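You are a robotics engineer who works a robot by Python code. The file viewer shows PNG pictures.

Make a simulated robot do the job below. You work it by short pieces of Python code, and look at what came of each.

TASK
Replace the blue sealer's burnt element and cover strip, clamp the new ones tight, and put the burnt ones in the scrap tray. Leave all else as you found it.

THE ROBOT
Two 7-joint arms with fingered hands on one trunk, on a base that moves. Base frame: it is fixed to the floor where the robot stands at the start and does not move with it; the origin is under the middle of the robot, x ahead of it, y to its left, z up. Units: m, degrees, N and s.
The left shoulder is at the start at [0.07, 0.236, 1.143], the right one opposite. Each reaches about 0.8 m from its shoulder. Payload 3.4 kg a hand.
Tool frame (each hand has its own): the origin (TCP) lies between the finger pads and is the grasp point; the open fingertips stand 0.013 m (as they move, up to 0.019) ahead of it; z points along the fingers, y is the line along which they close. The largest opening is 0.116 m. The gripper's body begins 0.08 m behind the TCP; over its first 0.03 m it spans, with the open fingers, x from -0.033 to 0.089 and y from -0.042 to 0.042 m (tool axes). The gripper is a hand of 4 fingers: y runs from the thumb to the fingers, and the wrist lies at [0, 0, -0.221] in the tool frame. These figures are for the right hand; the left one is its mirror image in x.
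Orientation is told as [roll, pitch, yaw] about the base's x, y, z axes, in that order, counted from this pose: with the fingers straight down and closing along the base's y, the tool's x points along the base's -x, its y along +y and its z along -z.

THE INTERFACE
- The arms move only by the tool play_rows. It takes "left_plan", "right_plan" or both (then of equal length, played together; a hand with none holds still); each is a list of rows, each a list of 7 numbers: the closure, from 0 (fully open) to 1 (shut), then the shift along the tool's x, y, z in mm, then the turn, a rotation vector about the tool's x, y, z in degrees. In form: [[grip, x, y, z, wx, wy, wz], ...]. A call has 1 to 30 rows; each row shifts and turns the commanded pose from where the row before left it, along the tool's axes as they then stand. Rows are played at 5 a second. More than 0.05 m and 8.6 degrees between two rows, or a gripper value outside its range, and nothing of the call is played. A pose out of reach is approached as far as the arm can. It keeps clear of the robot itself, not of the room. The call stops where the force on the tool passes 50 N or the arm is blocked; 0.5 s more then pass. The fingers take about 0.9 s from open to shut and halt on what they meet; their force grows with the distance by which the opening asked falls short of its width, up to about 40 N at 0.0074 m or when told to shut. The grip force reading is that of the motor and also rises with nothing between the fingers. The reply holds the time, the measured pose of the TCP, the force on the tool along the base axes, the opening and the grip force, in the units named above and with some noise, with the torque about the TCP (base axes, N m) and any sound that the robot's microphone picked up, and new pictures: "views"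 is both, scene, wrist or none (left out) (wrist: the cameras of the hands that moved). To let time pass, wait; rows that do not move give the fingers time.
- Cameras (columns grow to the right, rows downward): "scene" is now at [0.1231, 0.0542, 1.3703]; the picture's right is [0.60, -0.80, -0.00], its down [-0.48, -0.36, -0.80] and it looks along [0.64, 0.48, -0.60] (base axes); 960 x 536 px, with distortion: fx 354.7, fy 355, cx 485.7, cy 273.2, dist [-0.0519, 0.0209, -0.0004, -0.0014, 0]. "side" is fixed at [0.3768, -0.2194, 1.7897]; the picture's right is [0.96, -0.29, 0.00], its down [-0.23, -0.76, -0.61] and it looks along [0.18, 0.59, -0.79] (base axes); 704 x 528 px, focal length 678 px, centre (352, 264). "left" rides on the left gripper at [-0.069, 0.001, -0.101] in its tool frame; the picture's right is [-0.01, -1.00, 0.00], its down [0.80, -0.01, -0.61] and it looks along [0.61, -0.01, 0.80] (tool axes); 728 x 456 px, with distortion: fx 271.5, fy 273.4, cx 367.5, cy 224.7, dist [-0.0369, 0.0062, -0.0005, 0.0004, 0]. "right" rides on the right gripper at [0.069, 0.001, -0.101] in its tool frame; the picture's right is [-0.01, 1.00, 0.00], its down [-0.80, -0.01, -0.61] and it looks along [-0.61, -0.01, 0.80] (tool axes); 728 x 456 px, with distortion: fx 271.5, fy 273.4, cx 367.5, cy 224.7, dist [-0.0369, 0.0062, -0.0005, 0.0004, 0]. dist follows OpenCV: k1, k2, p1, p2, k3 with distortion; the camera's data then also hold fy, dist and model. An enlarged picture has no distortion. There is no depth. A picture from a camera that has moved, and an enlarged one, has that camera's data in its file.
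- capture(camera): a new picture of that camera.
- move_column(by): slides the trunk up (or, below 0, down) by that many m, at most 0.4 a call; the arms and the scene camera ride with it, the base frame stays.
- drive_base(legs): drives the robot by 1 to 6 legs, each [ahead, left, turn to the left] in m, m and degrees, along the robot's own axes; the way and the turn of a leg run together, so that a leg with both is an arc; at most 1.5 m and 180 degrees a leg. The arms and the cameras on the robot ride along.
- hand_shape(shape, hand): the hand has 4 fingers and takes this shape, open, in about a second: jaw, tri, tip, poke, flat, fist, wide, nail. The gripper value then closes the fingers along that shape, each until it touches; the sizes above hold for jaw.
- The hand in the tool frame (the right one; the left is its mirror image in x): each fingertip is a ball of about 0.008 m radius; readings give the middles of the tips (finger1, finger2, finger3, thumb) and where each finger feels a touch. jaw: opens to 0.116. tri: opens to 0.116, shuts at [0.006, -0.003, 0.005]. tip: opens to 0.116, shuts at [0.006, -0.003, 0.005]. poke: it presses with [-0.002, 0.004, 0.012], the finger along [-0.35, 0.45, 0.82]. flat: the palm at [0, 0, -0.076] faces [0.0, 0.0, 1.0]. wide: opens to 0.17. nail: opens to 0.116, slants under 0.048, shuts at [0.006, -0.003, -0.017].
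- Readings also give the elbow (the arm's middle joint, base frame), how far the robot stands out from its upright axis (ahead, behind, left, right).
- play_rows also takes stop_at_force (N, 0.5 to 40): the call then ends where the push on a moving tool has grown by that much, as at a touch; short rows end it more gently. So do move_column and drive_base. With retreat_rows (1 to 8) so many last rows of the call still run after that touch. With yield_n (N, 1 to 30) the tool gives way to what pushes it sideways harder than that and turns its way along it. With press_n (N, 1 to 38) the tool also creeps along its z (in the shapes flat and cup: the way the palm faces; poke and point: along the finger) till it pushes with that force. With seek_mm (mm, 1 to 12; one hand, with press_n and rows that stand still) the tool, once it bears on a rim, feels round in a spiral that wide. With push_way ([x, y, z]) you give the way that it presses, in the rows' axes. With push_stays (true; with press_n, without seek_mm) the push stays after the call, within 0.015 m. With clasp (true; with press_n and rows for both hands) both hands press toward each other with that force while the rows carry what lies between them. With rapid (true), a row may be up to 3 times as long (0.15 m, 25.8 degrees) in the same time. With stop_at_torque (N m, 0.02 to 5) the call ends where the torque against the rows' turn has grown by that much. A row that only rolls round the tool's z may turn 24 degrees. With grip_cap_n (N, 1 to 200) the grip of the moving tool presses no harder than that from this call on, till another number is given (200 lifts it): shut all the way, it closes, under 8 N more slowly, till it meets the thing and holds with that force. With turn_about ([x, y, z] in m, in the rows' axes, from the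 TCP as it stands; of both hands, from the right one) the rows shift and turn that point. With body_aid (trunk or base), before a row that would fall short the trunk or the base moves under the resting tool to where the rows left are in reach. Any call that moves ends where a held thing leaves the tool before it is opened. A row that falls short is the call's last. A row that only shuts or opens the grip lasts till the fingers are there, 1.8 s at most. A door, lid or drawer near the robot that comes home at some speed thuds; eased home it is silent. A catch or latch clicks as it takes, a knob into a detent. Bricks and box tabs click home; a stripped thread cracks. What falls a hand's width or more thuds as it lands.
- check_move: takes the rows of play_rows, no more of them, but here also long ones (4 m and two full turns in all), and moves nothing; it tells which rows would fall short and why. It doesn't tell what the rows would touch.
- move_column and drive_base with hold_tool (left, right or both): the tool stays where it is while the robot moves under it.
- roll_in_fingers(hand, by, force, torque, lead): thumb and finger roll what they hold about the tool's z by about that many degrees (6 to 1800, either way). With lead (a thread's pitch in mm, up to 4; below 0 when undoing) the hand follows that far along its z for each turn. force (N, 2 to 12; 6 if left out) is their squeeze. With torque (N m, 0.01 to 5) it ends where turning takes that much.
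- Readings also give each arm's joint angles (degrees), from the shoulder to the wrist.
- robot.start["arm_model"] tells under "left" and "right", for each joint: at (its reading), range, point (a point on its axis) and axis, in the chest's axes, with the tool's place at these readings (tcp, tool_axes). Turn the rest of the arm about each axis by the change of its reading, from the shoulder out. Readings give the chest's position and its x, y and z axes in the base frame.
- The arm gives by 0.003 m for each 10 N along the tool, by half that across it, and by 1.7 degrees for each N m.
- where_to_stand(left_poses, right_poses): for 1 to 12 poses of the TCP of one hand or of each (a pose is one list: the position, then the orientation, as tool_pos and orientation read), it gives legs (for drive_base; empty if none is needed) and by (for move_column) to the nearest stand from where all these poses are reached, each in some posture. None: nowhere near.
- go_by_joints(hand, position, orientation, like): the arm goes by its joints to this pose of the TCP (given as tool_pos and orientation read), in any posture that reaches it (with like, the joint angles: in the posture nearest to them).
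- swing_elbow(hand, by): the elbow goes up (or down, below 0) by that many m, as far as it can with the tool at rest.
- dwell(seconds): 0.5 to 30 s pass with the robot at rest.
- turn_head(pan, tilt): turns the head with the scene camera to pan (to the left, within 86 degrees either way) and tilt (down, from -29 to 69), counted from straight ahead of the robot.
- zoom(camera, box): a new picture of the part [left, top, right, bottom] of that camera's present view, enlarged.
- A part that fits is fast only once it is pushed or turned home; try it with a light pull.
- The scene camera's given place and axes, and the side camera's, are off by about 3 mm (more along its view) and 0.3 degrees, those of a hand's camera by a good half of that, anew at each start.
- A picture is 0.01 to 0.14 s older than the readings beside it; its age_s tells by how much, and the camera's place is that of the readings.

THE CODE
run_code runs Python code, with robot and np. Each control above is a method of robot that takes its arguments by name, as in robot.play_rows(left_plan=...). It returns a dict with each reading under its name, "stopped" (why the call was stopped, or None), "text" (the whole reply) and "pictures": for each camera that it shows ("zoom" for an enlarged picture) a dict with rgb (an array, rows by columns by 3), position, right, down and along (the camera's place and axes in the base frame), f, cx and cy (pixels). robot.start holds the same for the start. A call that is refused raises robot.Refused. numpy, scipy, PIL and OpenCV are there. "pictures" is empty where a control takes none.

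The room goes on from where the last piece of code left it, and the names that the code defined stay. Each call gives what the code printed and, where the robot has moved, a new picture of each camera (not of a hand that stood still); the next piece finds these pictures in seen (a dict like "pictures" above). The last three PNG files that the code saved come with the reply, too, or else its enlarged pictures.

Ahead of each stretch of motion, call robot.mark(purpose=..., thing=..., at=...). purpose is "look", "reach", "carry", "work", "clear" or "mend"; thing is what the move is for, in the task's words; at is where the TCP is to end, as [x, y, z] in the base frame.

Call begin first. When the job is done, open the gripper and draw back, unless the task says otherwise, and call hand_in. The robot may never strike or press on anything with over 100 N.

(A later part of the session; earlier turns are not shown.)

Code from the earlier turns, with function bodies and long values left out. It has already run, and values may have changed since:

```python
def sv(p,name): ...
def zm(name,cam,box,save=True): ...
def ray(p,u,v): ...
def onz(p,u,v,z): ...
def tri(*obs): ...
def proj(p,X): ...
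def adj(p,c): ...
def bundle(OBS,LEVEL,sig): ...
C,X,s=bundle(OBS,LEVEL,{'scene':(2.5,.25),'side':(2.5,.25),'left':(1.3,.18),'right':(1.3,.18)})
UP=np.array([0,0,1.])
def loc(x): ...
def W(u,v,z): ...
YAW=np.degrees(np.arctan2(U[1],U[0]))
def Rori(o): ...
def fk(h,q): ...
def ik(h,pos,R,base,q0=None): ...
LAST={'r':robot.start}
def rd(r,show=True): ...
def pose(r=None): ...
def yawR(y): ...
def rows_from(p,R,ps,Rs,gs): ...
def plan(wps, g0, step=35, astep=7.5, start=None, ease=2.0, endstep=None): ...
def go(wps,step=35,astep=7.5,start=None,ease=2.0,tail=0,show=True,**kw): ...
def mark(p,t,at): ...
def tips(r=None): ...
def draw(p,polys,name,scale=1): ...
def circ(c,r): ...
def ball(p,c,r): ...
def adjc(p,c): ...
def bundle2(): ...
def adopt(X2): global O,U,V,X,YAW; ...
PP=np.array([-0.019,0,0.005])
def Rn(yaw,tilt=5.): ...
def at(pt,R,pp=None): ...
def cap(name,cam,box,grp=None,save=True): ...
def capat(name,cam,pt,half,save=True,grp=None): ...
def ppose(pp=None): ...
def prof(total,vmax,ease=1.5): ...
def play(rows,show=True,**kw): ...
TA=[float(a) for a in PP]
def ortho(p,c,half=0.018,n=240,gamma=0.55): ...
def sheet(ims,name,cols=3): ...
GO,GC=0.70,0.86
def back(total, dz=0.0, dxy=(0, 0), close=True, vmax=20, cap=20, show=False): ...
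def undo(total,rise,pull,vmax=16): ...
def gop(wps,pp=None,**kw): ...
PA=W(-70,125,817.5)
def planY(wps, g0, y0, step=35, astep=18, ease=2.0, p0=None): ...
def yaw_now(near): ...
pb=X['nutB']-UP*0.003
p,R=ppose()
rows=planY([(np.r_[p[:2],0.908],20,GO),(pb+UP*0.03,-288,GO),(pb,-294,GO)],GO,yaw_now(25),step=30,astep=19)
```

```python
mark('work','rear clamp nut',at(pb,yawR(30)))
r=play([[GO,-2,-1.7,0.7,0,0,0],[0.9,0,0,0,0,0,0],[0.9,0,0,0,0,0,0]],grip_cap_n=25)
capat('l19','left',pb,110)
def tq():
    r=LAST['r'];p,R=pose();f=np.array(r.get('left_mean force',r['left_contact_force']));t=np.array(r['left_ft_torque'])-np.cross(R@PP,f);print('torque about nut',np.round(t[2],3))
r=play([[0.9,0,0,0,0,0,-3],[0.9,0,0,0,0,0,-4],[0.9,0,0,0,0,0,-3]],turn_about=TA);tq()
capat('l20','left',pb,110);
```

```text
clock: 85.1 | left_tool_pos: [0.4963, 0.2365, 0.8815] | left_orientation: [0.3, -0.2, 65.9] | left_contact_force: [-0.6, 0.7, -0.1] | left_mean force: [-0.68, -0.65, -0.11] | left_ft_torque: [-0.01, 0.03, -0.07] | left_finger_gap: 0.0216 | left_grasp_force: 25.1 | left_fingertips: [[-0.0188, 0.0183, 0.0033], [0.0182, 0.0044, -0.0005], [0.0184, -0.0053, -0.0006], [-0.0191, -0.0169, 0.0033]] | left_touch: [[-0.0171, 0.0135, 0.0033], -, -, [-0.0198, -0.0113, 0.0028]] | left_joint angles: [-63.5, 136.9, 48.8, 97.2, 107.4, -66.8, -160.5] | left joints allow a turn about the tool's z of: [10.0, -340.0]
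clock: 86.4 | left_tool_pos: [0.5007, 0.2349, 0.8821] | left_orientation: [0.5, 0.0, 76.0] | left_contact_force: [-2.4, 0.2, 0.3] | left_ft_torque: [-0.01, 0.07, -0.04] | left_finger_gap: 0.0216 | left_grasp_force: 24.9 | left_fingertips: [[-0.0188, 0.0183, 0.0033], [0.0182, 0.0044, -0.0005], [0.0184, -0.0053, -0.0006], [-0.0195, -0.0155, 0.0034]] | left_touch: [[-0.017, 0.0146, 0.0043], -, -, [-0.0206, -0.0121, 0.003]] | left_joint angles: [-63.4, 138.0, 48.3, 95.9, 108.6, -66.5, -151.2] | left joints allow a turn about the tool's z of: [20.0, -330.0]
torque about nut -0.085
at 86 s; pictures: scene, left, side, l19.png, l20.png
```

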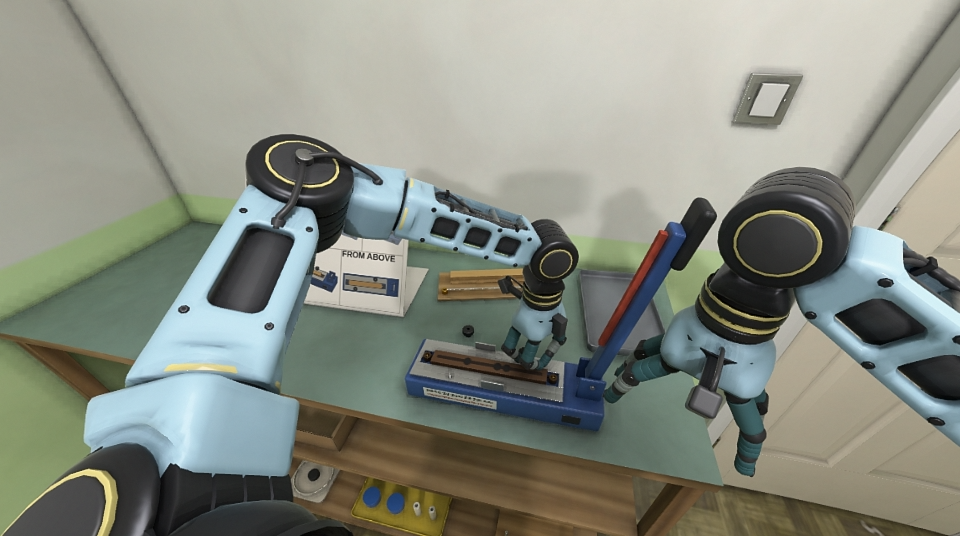

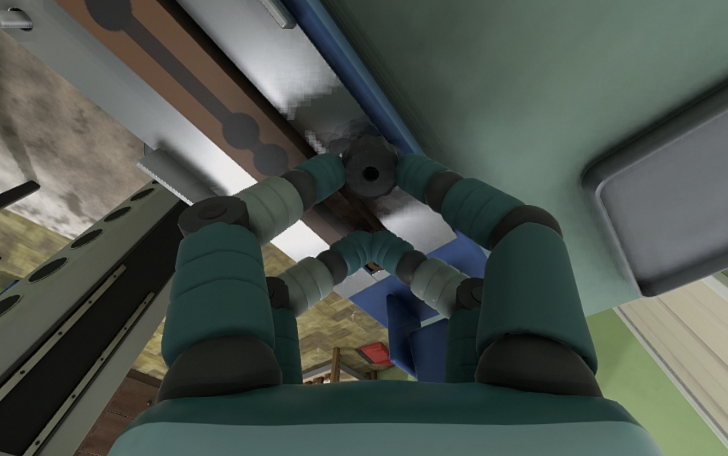

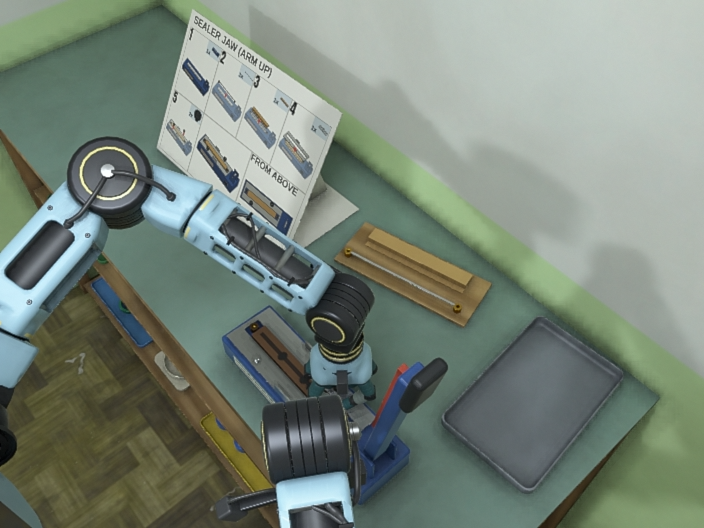

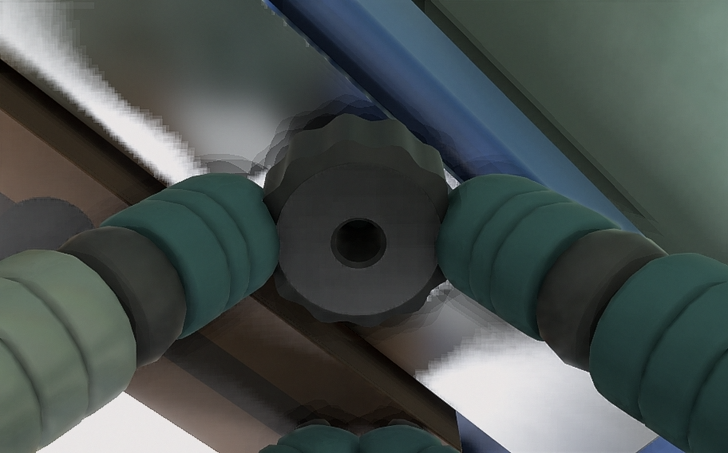

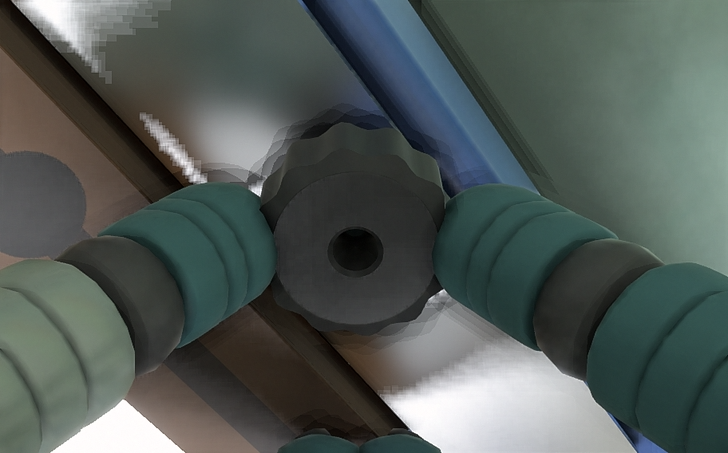

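```python
GC=0.9
def undo(total,rise,pull,vmax=16,show=True):
    a=prof(total,vmax,1.5);rows=[[GC,0,0,-rise*x/total,0,0,-x] for x in a]
    for k in(-1,-2,-3): rows[k][3]-=pull/3
    return play(rows+([[GC,0,0,0,0,0,0]]*2 if pull else []),turn_about=TA,rapid=True,show=show)
HB=[262,102,482,240]
def hc(name): return cap(name,'left',HB)
r=undo(316,0.8,0);hc('h1')
assert not r['stopped']
r=back(326,dz=0,cap=22,show=True);hc('h2')
assert not r['stopped'] and r['left_grasp_force']>3
r=undo(326,0.8,0);hc('h3');
```

```text
clock: 91.3 | left_tool_pos: [0.4885, 0.2422, 0.8819] | left_orientation: [-0.1, 0.4, 32.2] | left_contact_force: [-3.0, -2.6, 0.5] | left_ft_torque: [-0.02, 0.03, -0.03] | left_finger_gap: 0.0213 | left_grasp_force: 24.7 | left_fingertips: [[-0.0193, 0.0163, 0.0048], [0.0182, 0.0044, -0.0005], [0.0184, -0.0053, -0.0006], [-0.0192, -0.0167, 0.0029]] | left_touch: [[-0.0186, 0.0132, 0.0037], -, -, [-0.0193, -0.0122, 0.0026]] | left_joint angles: [-51.3, 144.4, 31.3, 99.4, 120.9, -56.4, 159.9] | left joints allow a turn about the tool's z of: [330.0, -10.0]
clock: 96.8 | left_tool_pos: [0.4982, 0.2365, 0.8832] | left_orientation: [0.4, -0.2, 66.1] | left_contact_force: [-1.5, -0.5, -0.9] | left_ft_torque: [-0.02, 0.1, 0.02] | left_finger_gap: 0.0202 | left_grasp_force: 21.3 | left_fingertips: [[-0.0193, 0.0163, 0.0048], [0.0182, 0.0044, -0.0005], [0.0184, -0.0053, -0.0006], [-0.0178, -0.0161, 0.003]] | left_touch: [[-0.0187, 0.0133, 0.0044], -, -, [-0.0177, -0.0108, 0.0028]] | left_joint angles: [-65.8, 135.5, 52.2, 97.1, 105.3, -68.8, -160.0] | left joints allow a turn about the tool's z of: [10.0, -340.0]
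clock: 101.9 | left_tool_pos: [0.4881, 0.2434, 0.8843] | left_orientation: [0.1, 0.1, 31.9] | left_contact_force: [-2.1, 0.1, 1.0] | left_ft_torque: [0.01, -0.02, 0.04] | left_finger_gap: 0.0191 | left_grasp_force: 21.9 | left_fingertips: [[-0.0193, 0.0163, 0.0048], [0.0196, 0.0052, 0.0005], [0.0192, -0.0051, -0.0004], [-0.0173, -0.0168, 0.0034]] | left_touch: [[-0.0185, 0.0118, 0.004], -, -, [-0.0183, -0.0121, 0.0038]] | left_joint angles: [-52.0, 143.7, 32.3, 99.5, 119.4, -56.9, 160.5] | left joints allow a turn about the tool's z of: [330.0, -10.0]
at 102 s; pictures: scene, left, side, h1.png, h2.png, h3.png
```

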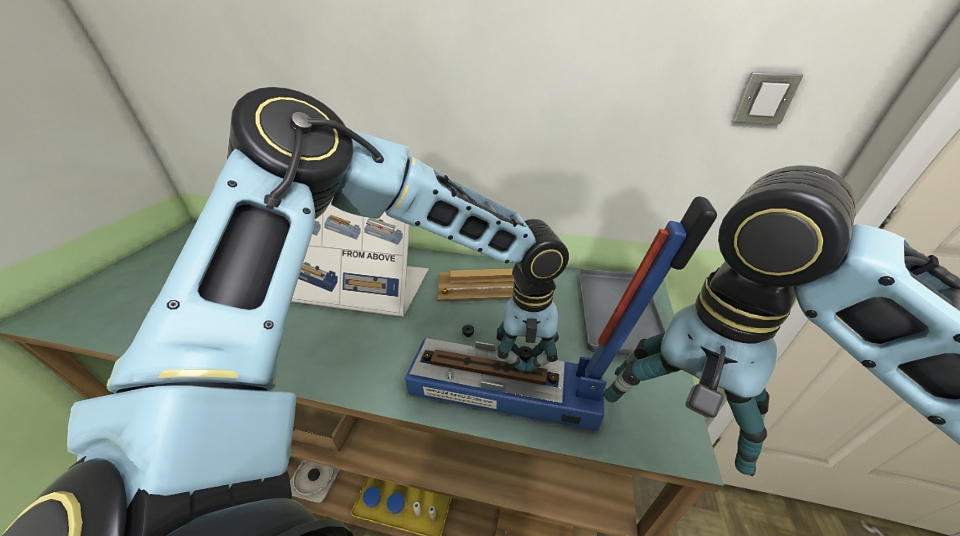

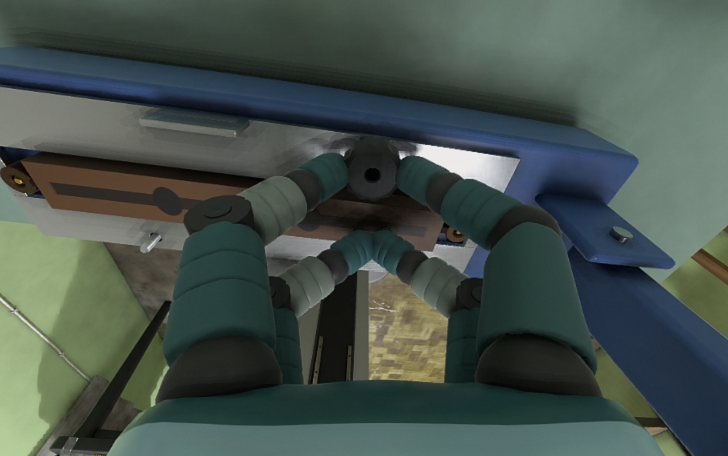

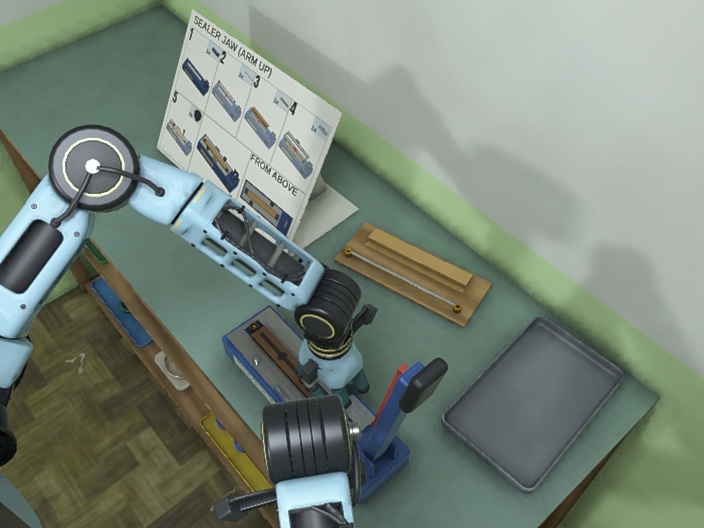

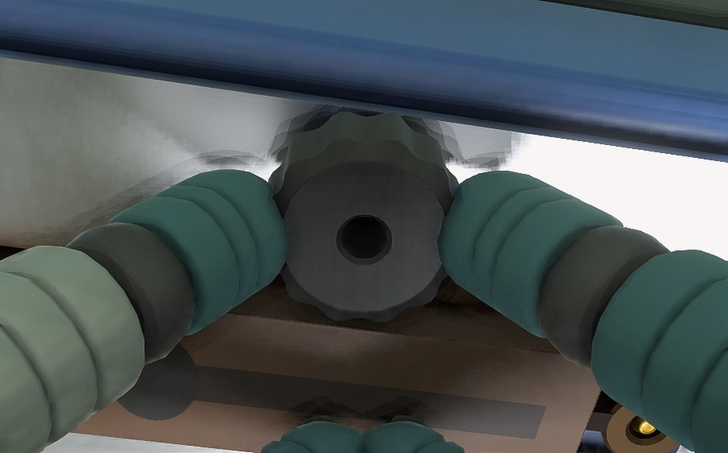

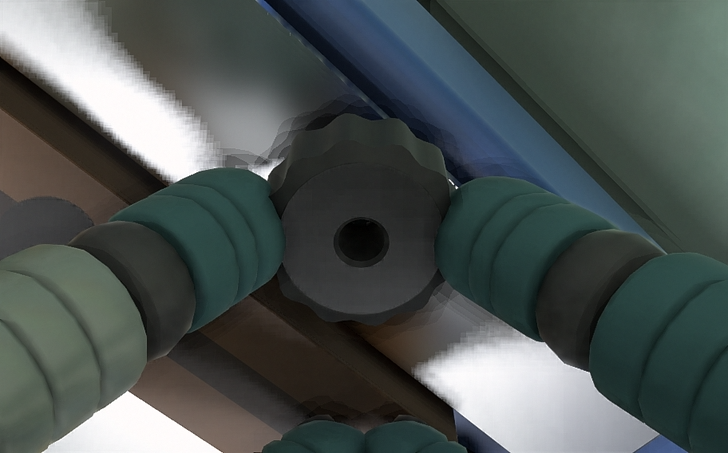

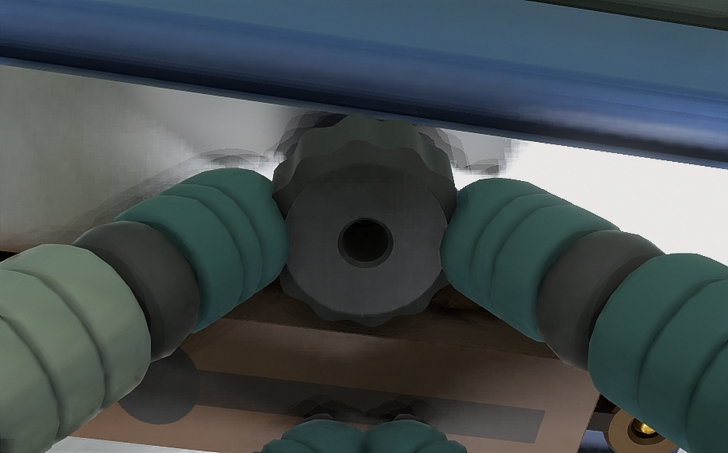

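```python
r=back(326,dz=-0.5,cap=20);assert not r['stopped'] and r['left_grasp_force']>3
r=undo(326,0.7,0);hc('h1');assert not r['stopped']
r=back(326,dz=0,cap=20);hc('h2');assert not r['stopped'] and r['left_grasp_force']>3
r=undo(326,0.7,2.0);hc('h3');
```

```text
clock: 112.4 | left_tool_pos: [0.4888, 0.2428, 0.884] | left_orientation: [-0.1, 0.4, 31.8] | left_contact_force: [-1.2, 1.1, 0.3] | left_ft_torque: [0.0, 0.04, -0.01] | left_finger_gap: 0.0187 | left_grasp_force: 20.1 | left_fingertips: [[-0.0192, 0.0178, 0.0042], [0.0192, 0.0041, -0.0004], [0.0187, -0.0058, 0.0002], [-0.0184, -0.0172, 0.0039]] | left_touch: [[-0.0189, 0.0122, 0.0035], -, -, [-0.0191, -0.0123, 0.0039]] | left_joint angles: [-52.2, 143.5, 32.4, 99.4, 119.4, -56.8, 160.2] | left joints allow a turn about the tool's z of: [330.0, -10.0]
clock: 123.2 | left_tool_pos: [0.4875, 0.2439, 0.8834] | left_orientation: [0.3, 0.3, 32.2] | left_contact_force: [-2.4, 0.1, -6.6] | left_mean force: [-2.85, 0.51, -5.5] | left_ft_torque: [-0.07, 0.09, 0.01] | left_finger_gap: 0.0217 | left_grasp_force: 20.6 | left_fingertips: [[-0.0196, 0.017, 0.0039], [0.0192, 0.0054, -0.0001], [0.0188, -0.0055, -0.0003], [-0.0194, -0.0168, 0.0034]] | left_touch: [[-0.019, 0.0119, 0.0041], -, -, [-0.0178, -0.0122, 0.0038]] | left_joint angles: [-51.8, 143.8, 32.2, 99.6, 119.7, -57.2, 160.8] | left joints allow a turn about the tool's z of: [330.0, -10.0]
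at 123 s; pictures: scene, side, h1.png, h2.png, h3.png
```

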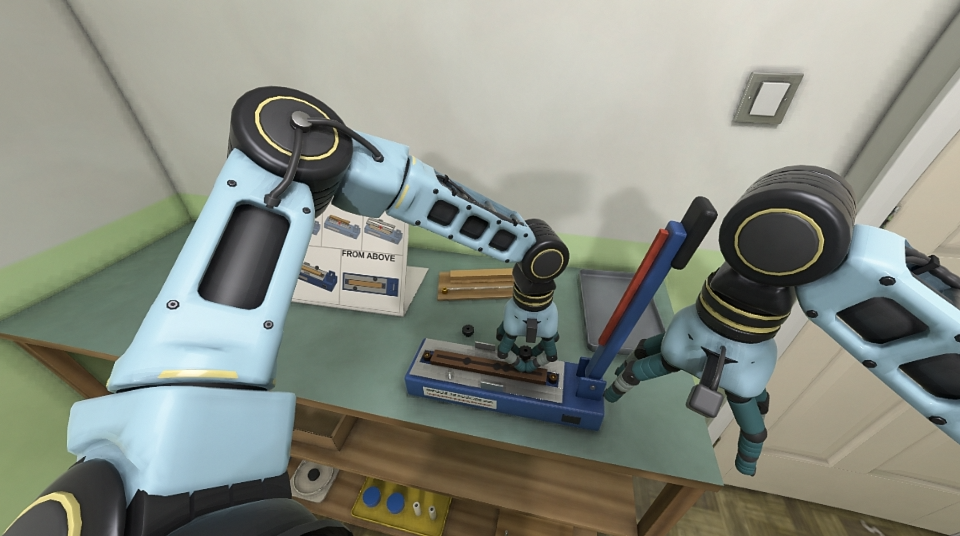

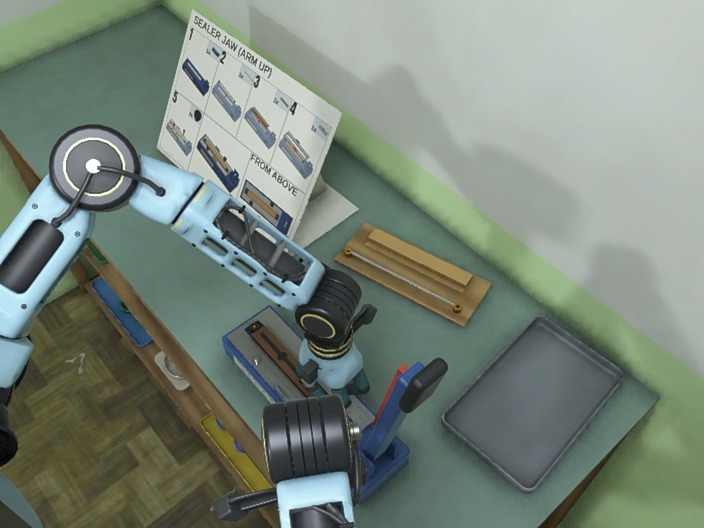

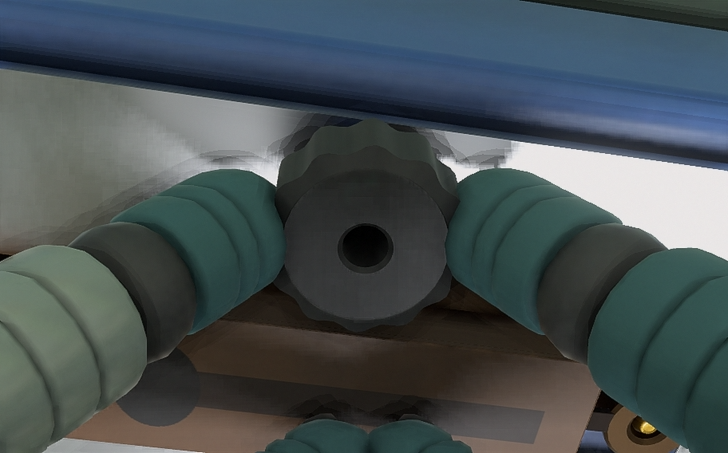

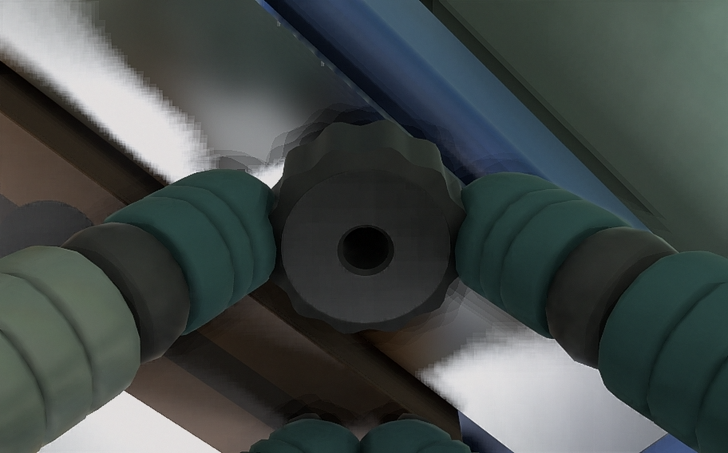

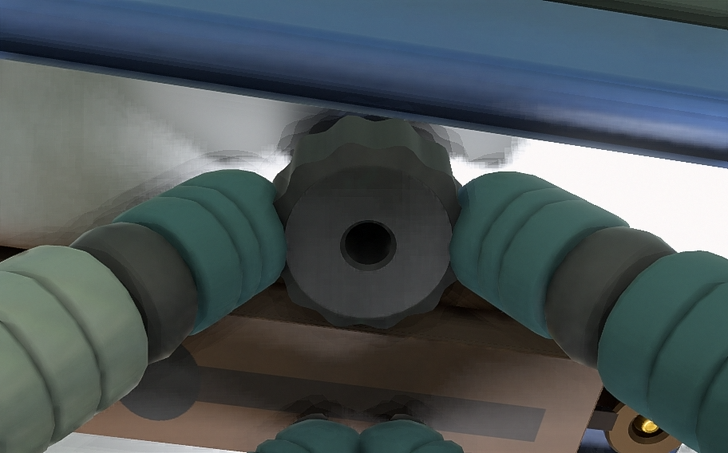

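```python
r=back(230,dz=-1.8,cap=18);assert not r['stopped'] and r['left_grasp_force']>3
r=undo(226,0.6,2.2);hc('h3');
```

```text
clock: 132.6 | left_tool_pos: [0.4887, 0.2426, 0.8841] | left_orientation: [0.0, 0.0, 27.9] | left_contact_force: [-1.3, -0.4, -0.3] | left_mean force: [-1.53, -1.03, -0.7] | left_ft_torque: [0.01, 0.01, 0.01] | left_finger_gap: 0.0174 | left_grasp_force: 17.5 | left_fingertips: [[-0.0188, 0.017, 0.0042], [0.0192, 0.005, 0.0009], [0.0177, -0.0052, 0.0018], [-0.0191, -0.0172, 0.0042]] | left_touch: [[-0.0197, 0.0116, 0.0041], -, -, [-0.0183, -0.012, 0.0039]] | left_joint angles: [-52.6, 141.9, 34.2, 99.8, 117.5, -58.5, 157.2] | left joints allow a turn about the tool's z of: [330.0, -10.0]
at 133 s; pictures: scene, left, side, h3.png
```

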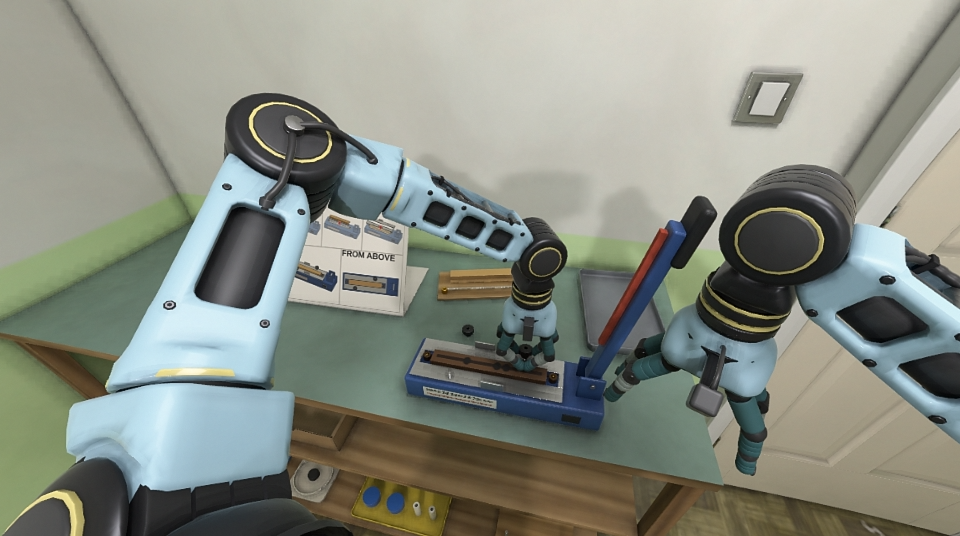

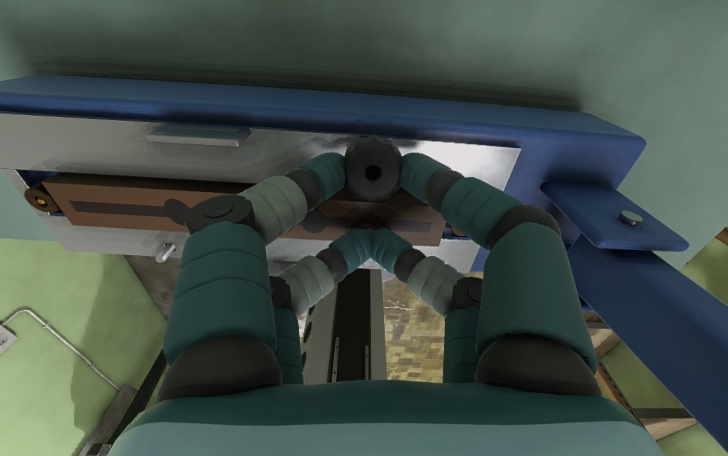

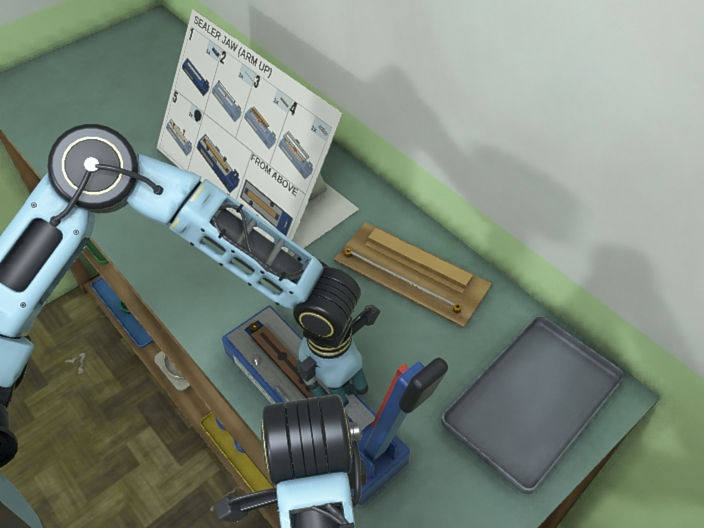

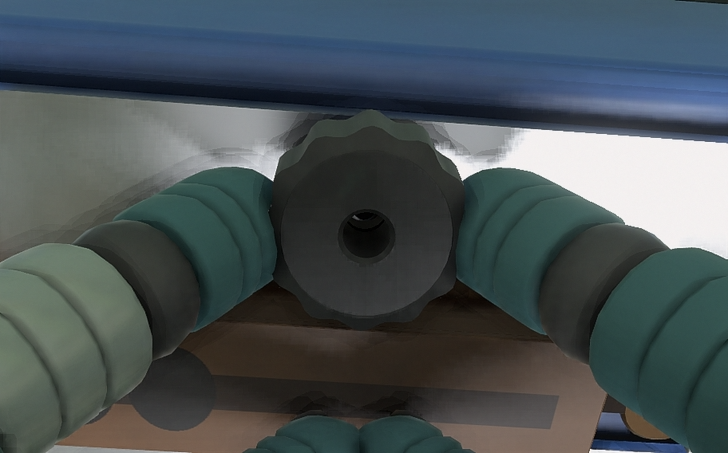

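```python
p,R=ppose();R=yawR(25);PB_=W(45,125,815)
mark('carry','rear clamp nut',at(PB_,R))
r=gop([(p+UP*0.035,R,GC),(PB_+UP*0.098,R,GC),(PB_+UP*0.007,R,GC)],step=30,ease=3)
hc('h3');q=capat('s18','scene',PB_,40)
```

```text
clock: 134.9 | left_tool_pos: [0.5618, 0.2968, 0.8542] | left_orientation: [0.1, 0.1, 24.8] | left_contact_force: [0.3, -0.6, -0.7] | left_ft_torque: [0.01, 0.0, -0.05] | left_finger_gap: 0.0174 | left_grasp_force: 18.0 | left_fingertips: [[-0.0188, 0.017, 0.0042], [0.0192, 0.005, 0.0009], [0.0177, -0.0052, 0.0018], [-0.0191, -0.0172, 0.0042]] | left_touch: [[-0.0188, 0.0118, 0.0034], -, -, [-0.019, -0.0124, 0.0039]] | left_joint angles: [-66.2, 146.4, 35.8, 73.8, 124.5, -60.4, 135.9] | left hand out of reach, approached as far as the arm can: row 8 (row 8: joint 1, 2 at its end (1 is at the shoulder); short by 0.008 m and 0.0 degrees) | left joints allow a turn about the tool's z of: [300.0, -30.0]
at 135 s; pictures: scene, left, side, h3.png, s18.png
```

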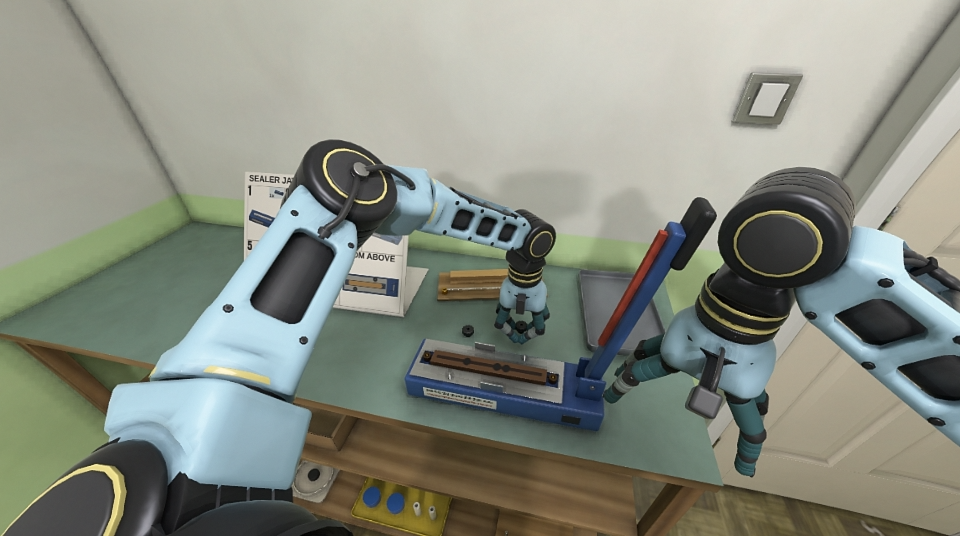

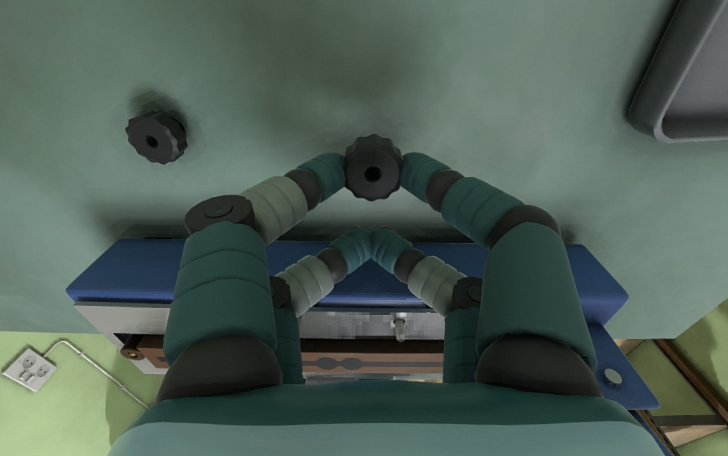

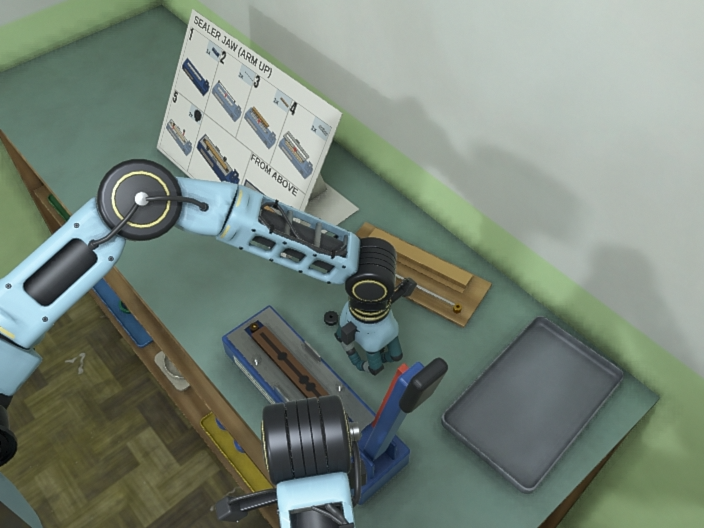

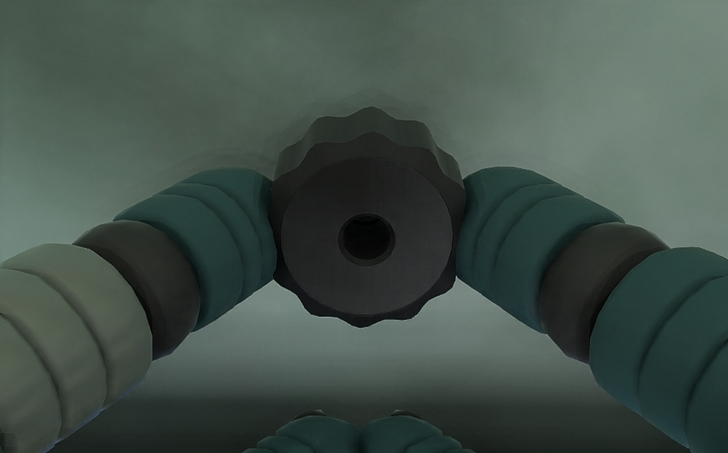

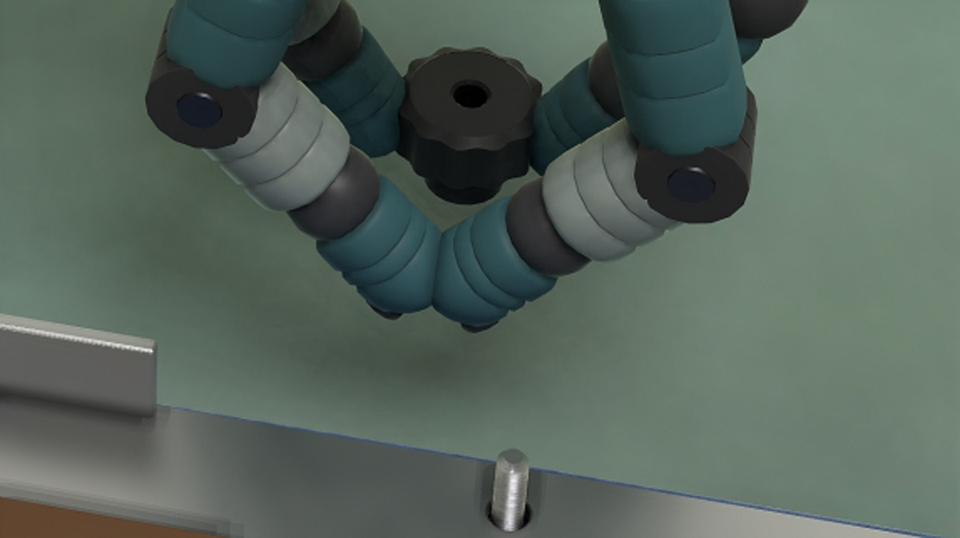

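```python
r=rd(robot.move_column(by=-0.04,stop_at_force=2));print(r['chest position'],loc(ppose()[0]))
hc('h3');q=capat('s18','scene',PB_,40)
```

```text
clock: 137.9 | left_tool_pos: [0.5621, 0.2984, 0.8176] | left_orientation: [0.1, 0.0, 24.8] | left_contact_force: [0.4, 0.7, 0.1] | left_ft_torque: [0.06, -0.03, 0.02] | left_finger_gap: 0.0174 | left_grasp_force: 17.5 | left_fingertips: [[-0.0188, 0.017, 0.0042], [0.0192, 0.005, 0.0009], [0.0177, -0.0052, 0.0018], [-0.0191, -0.0172, 0.0042]] | left_touch: [[-0.0185, 0.0116, 0.0043], -, -, [-0.0191, -0.0124, 0.0044]] | left_joint angles: [-66.1, 146.2, 36.0, 73.9, 124.1, -60.5, 136.1] | stopped: the force on the tool changed by as much as was asked; the commanded pose is now the measured one
[0.0038, 0.0003, 1.1013] [ 42.8 125.5 812.6]
at 138 s; pictures: scene, right, left, side, h3.png, s18.png
```

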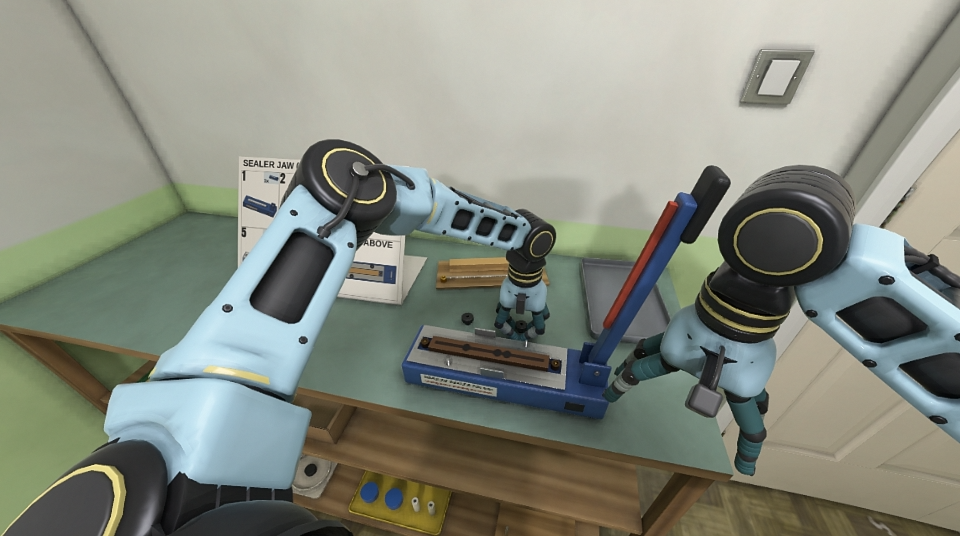

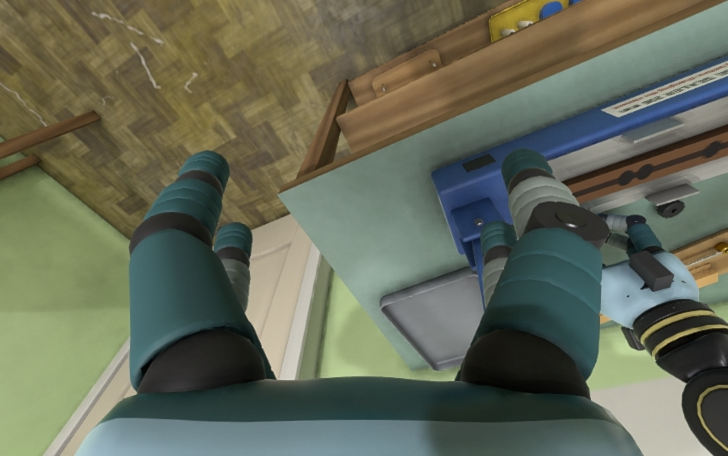

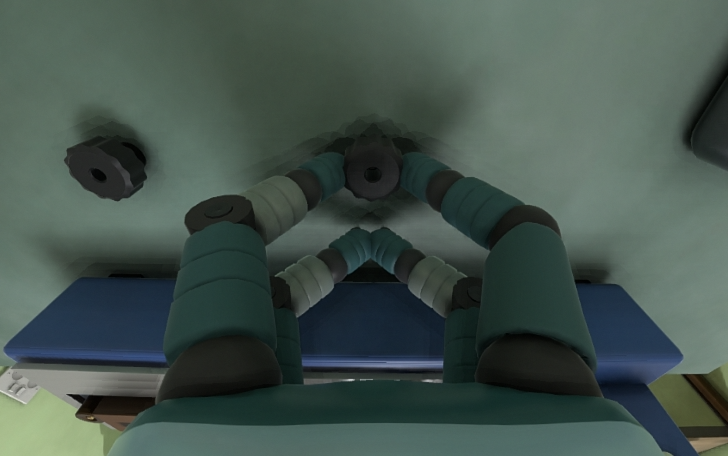

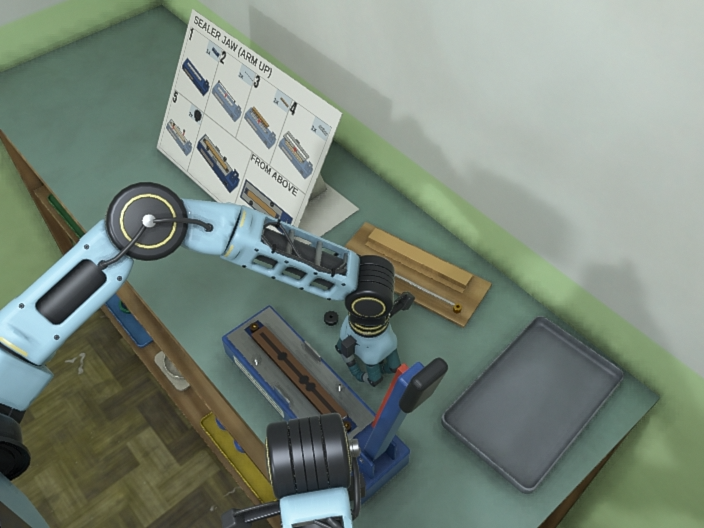

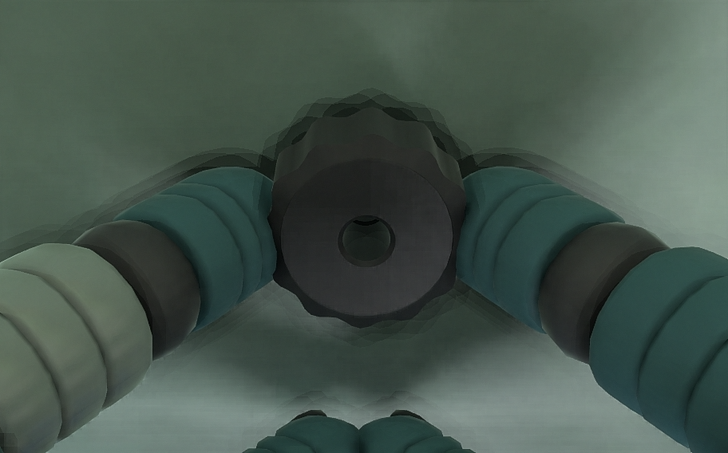

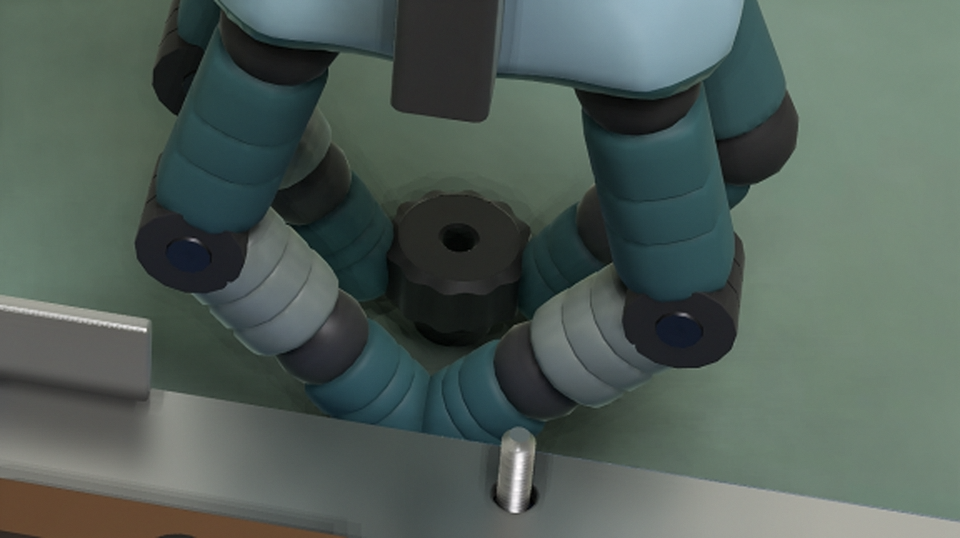

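```python
PB_=ppose()[0].copy()
base=(0.0003,0.0008,-0.2,LAST['r']['chest position'][2])
def fkw(q,base=None):
    r=LAST['r'];c=np.array(r['chest position']);Rb=np.array(r['chest axes']).T
    p,R,pts=fk('left',q);return c+Rb@p,Rb@R,c+pts@Rb.T
qn=np.array(LAST['r']['left_joint angles']);print(fkw(qn)[0],pose()[0])
YF=YAW+8
for st in (W(45,125,960),W(0,20,960)):
    q1,e1,_=ik('left',at(st,yawR(10)),yawR(10),base,qn);q2,e2,_=ik('left',at(W(0,0,955),yawR(YF)),yawR(YF),base,[88,66,-97,109,87,-82,67])
    print(np.round(q1),e1,np.round(q2),e2)
    for t in np.linspace(0,1,9):
        p,R,pts=fkw(q1+(q2-q1)*t);print('  ',loc(p),'tilt',round(np.degrees(np.arccos(-R[2,2]))),'wrist',loc(pts[5]),'elbow',loc(pts[3]))
```

```text
[0.5602 0.2971 0.8196] [0.5621 0.2984 0.8176]
[-57. 141.  50.  72. 120. -83. 122.] 0.0036919979494515857 [ 119.   69. -109.  109.  102.  -94.   72.] 0.00035667938871671007
code38:12: RuntimeWarning: invalid value encountered in arccos
  p,R,pts=fkw(q1+(q2-q1)*t);print('  ',loc(p),'tilt',round(np.degrees(np.arccos(-R[2,2]))),'wrist',loc(pts[5]),'elbow',loc(pts[3]))
Traceback (most recent call last):
  File "code38", line 12, in <module>
    p,R,pts=fkw(q1+(q2-q1)*t);print('  ',loc(p),'tilt',round(np.degrees(np.arccos(-R[2,2]))),'wrist',loc(pts[5]),'elbow',loc(pts[3]))
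                                                       ~~~~~^^^^^^^^^^^^^^^^^^^^^^^^^^^^^^^^
ValueError: cannot convert float NaN to integer
at 138 s; pictures: none, as the robot has not moved
```

```python
for st,en,y0 in ((W(45,125,960),W(0,0,955),10),(W(-30,-10,930),W(0,0,930),-30),(W(-60,-50,930),W(0,0,930),-30)):
    q1,e1,_=ik('left',at(st,yawR(y0)),yawR(y0),base,qn);q2,e2,_=ik('left',at(en,yawR(YF)),yawR(YF),base,[88,66,-97,109,87,-82,67])
    print(np.round(q1),e1,np.round(q2),e2)
    for t in np.linspace(0,1,9):
        p,R,pts=fkw(q1+(q2-q1)*t);print('  ',loc(p),'tilt',round(np.degrees(np.arccos(min(1,-R[2,2])))),'wrist',loc(pts[5]),'elbow',loc(pts[3]))
```

```text
[-57. 141.  50.  72. 120. -83. 122.] 0.0036919979494515857 [ 119.   69. -109.  109.  102.  -94.   72.] 0.00035667938871671007
   [ 39.4 105.5 962.9] tilt 0 wrist [  39.6  106.4 1184.3] elbow [-161.6 -121.3 1210.1]
   [ -97.6  124.2 1025.3] tilt 8 wrist [ -78.4   99.6 1244.5] elbow [-224.9 -167.7 1245.9]
   [-207.1   99.5 1041. ] tilt 8 wrist [-189.6   72.6 1260. ] elbow [-283.4 -217.1 1243.8]
   [-260.1   62.9 1009.7] tilt 5 wrist [-264.4   45.4 1230.3] elbow [-327.  -252.4 1210.5]
   [-248.1   37.5  960.1] tilt 9 wrist [-282.9   34.3 1178.7] elbow [-349.2 -262.9 1162.4]
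   [-187.7   25.2  924.7] tilt 15 wrist [-244.8   38.5 1138.2] elbow [-349.  -247.5 1119.8]
   [-110.4   16.   917.4] tilt 17 wrist [-169.7   42.  1129.1] elbow [-331.3 -215.  1100.2]
   [-47.6   4.4 932.1] tilt 12 wrist [ -86.1   28.6 1148.8] elbow [-304.5 -181.1 1111.9]
   [-19.3  -3.9 958.3] tilt 0 wrist [ -19.1   -3.1 1179.7] elbow [-278.1 -161.9 1152.9]
[-23. 117.  23. 116. 111. -77.  95.] 0.0001044110367185816 [ 113.   70. -107.  111.   99.  -92.   72.] 0.0002870595769429688
   [-45.8 -22.5 933.3] tilt 0 wrist [ -45.7  -21.7 1154.7] elbow [-287.8 -197.7 1213.1]
   [-91.5 -12.4 939.3] tilt 2 wrist [ -99.9  -15.2 1160.5] elbow [-317.2 -225.7 1198.4]
   [-114.8  -12.4  933.3] tilt 6 wrist [-137.8  -12.9 1153.5] elbow [-337.1 -242.9 1171.9]
   [-114.6  -15.5  921.1] tilt 10 wrist [-153.8  -10.1 1138.9] elbow [-346.1 -246.7 1141.2]
   [-95.8 -18.2 909.9] tilt 14 wrist [-147.1   -5.1 1124.8] elbow [-344.3 -237.4 1114.1]
   [-67.2 -19.7 904.6] tilt 15 wrist [-122.     0.4 1118.2] elbow [-333.4 -218.4 1097.5]
   [-39.3 -19.3 906.8] tilt 14 wrist [ -86.3    3.3 1122. ] elbow [-316.6 -194.9 1095.9]
   [-21.2 -15.  916.1] tilt 8 wrist [ -49.2    1.8 1135.1] elbow [-297.5 -173.6 1110.9]
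   [-19.3  -4.  933.3] tilt 0 wrist [ -19.2   -3.2 1154.7] elbow [-279.8 -160.8 1140.5]
[  0. 114.   1. 127. 110. -77.  95.] 0.0003063763722918677 [ 113.   70. -107.  111.   99.  -92.   72.] 0.0002870595769429688
   [-75.7 -62.6 933.5] tilt 0 wrist [ -75.6  -61.8 1154.9] elbow [-318.  -237.6 1212.1]
   [-93.4 -53.2 932.2] tilt 4 wrist [-109.3  -51.7 1153.1] elbow [-337.1 -251.8 1185.7]
   [-96.7 -47.9 925.4] tilt 9 wrist [-129.1  -42.9 1144.4] elbow [-347.4 -255.5 1156.1]
   [-87.3 -44.  917. ] tilt 12 wrist [-133.1  -33.5 1133.4] elbow [-348.9 -248.9 1128.7]
   [-69.  -40.2 910.7] tilt 15 wrist [-122.2  -23.7 1124.9] elbow [-342.5 -233.8 1108. ]
   [-47.6 -35.7 908.3] tilt 15 wrist [-100.1  -14.7 1122.4] elbow [-330.1 -213.4 1097.8]
   [-28.9 -29.3 910.8] tilt 12 wrist [ -71.9   -8.1 1126.9] elbow [-313.9 -191.6 1099.9]
   [-18.2 -19.3 918.6] tilt 7 wrist [ -43.1   -4.6 1138.1] elbow [-296.4 -172.8 1114.7]
   [-19.3  -4.  933.3] tilt 0 wrist [ -19.2   -3.2 1154.7] elbow [-279.8 -160.8 1140.5]
at 138 s; pictures: none, as the robot has not moved
```

```python
p,R=ppose()
mark('clear','rear clamp nut',at(p+UP*0.08,R))
r=play([[GO,0,0,0,0,0,0]],show=False);hc('h4')
GF=0.14
mark('reach','clamp frame',at(W(0,0,950),yawR(YF)))
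r=gop([(np.r_[p[:2],0.905],yawR(20),GO),(W(-20,-5,950),yawR(-35),GF)],step=38,astep=8.3)
assert not r['stopped']
cap('l21','left',[0,0,728,456]);print(r['chest position'])
r=rd(robot.go_by_joints(hand='left',position=[float(a) for a in at(W(0,0,945),yawR(YF))],orientation=[0,0,float(YF)],like=[100,67,-101,110,94,-90,70]))
print(loc(ppose()[0]),r['left_elbow'])
```

```text
clock: 142.0 | left_tool_pos: [0.4172, 0.3204, 0.9553] | left_orientation: [0.3, 0.0, -34.8] | left_contact_force: [-0.4, -0.8, 0.6] | left_ft_torque: [0.01, 0.02, 0.02] | left_finger_gap: 0.1009 | left_grasp_force: 0.0 | left_fingertips: [[-0.0189, 0.058, 0.005], [0.0192, 0.0575, 0.0058], [0.0189, -0.0583, 0.0051], [-0.0179, -0.0581, 0.0051]] | left_joint angles: [-28.7, 115.7, 33.2, 114.4, 110.8, -82.4, 91.7] | left joints allow a turn about the tool's z of: [260.0, -100.0]
[0.0021, 0.0021, 1.1017]
clock: 145.7 | left_tool_pos: [0.4368, 0.3102, 0.9507] | left_orientation: [-0.1, 0.0, -57.6] | left_contact_force: [0.2, -1.0, 0.7] | left_ft_torque: [-0.02, 0.0, 0.01] | left_finger_gap: 0.1009 | left_grasp_force: 0.1 | left_fingertips: [[-0.0189, 0.058, 0.005], [0.0192, 0.0575, 0.0058], [0.0189, -0.0583, 0.0051], [-0.0179, -0.0581, 0.0051]] | left_joint angles: [98.9, 70.0, -89.0, 110.5, 96.1, -97.7, 73.4]
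[ -0.8  -0.1 945.7] [0.1882, 0.4821, 1.1273]
at 146 s; pictures: scene, left, side, h4.png, l21.png
```

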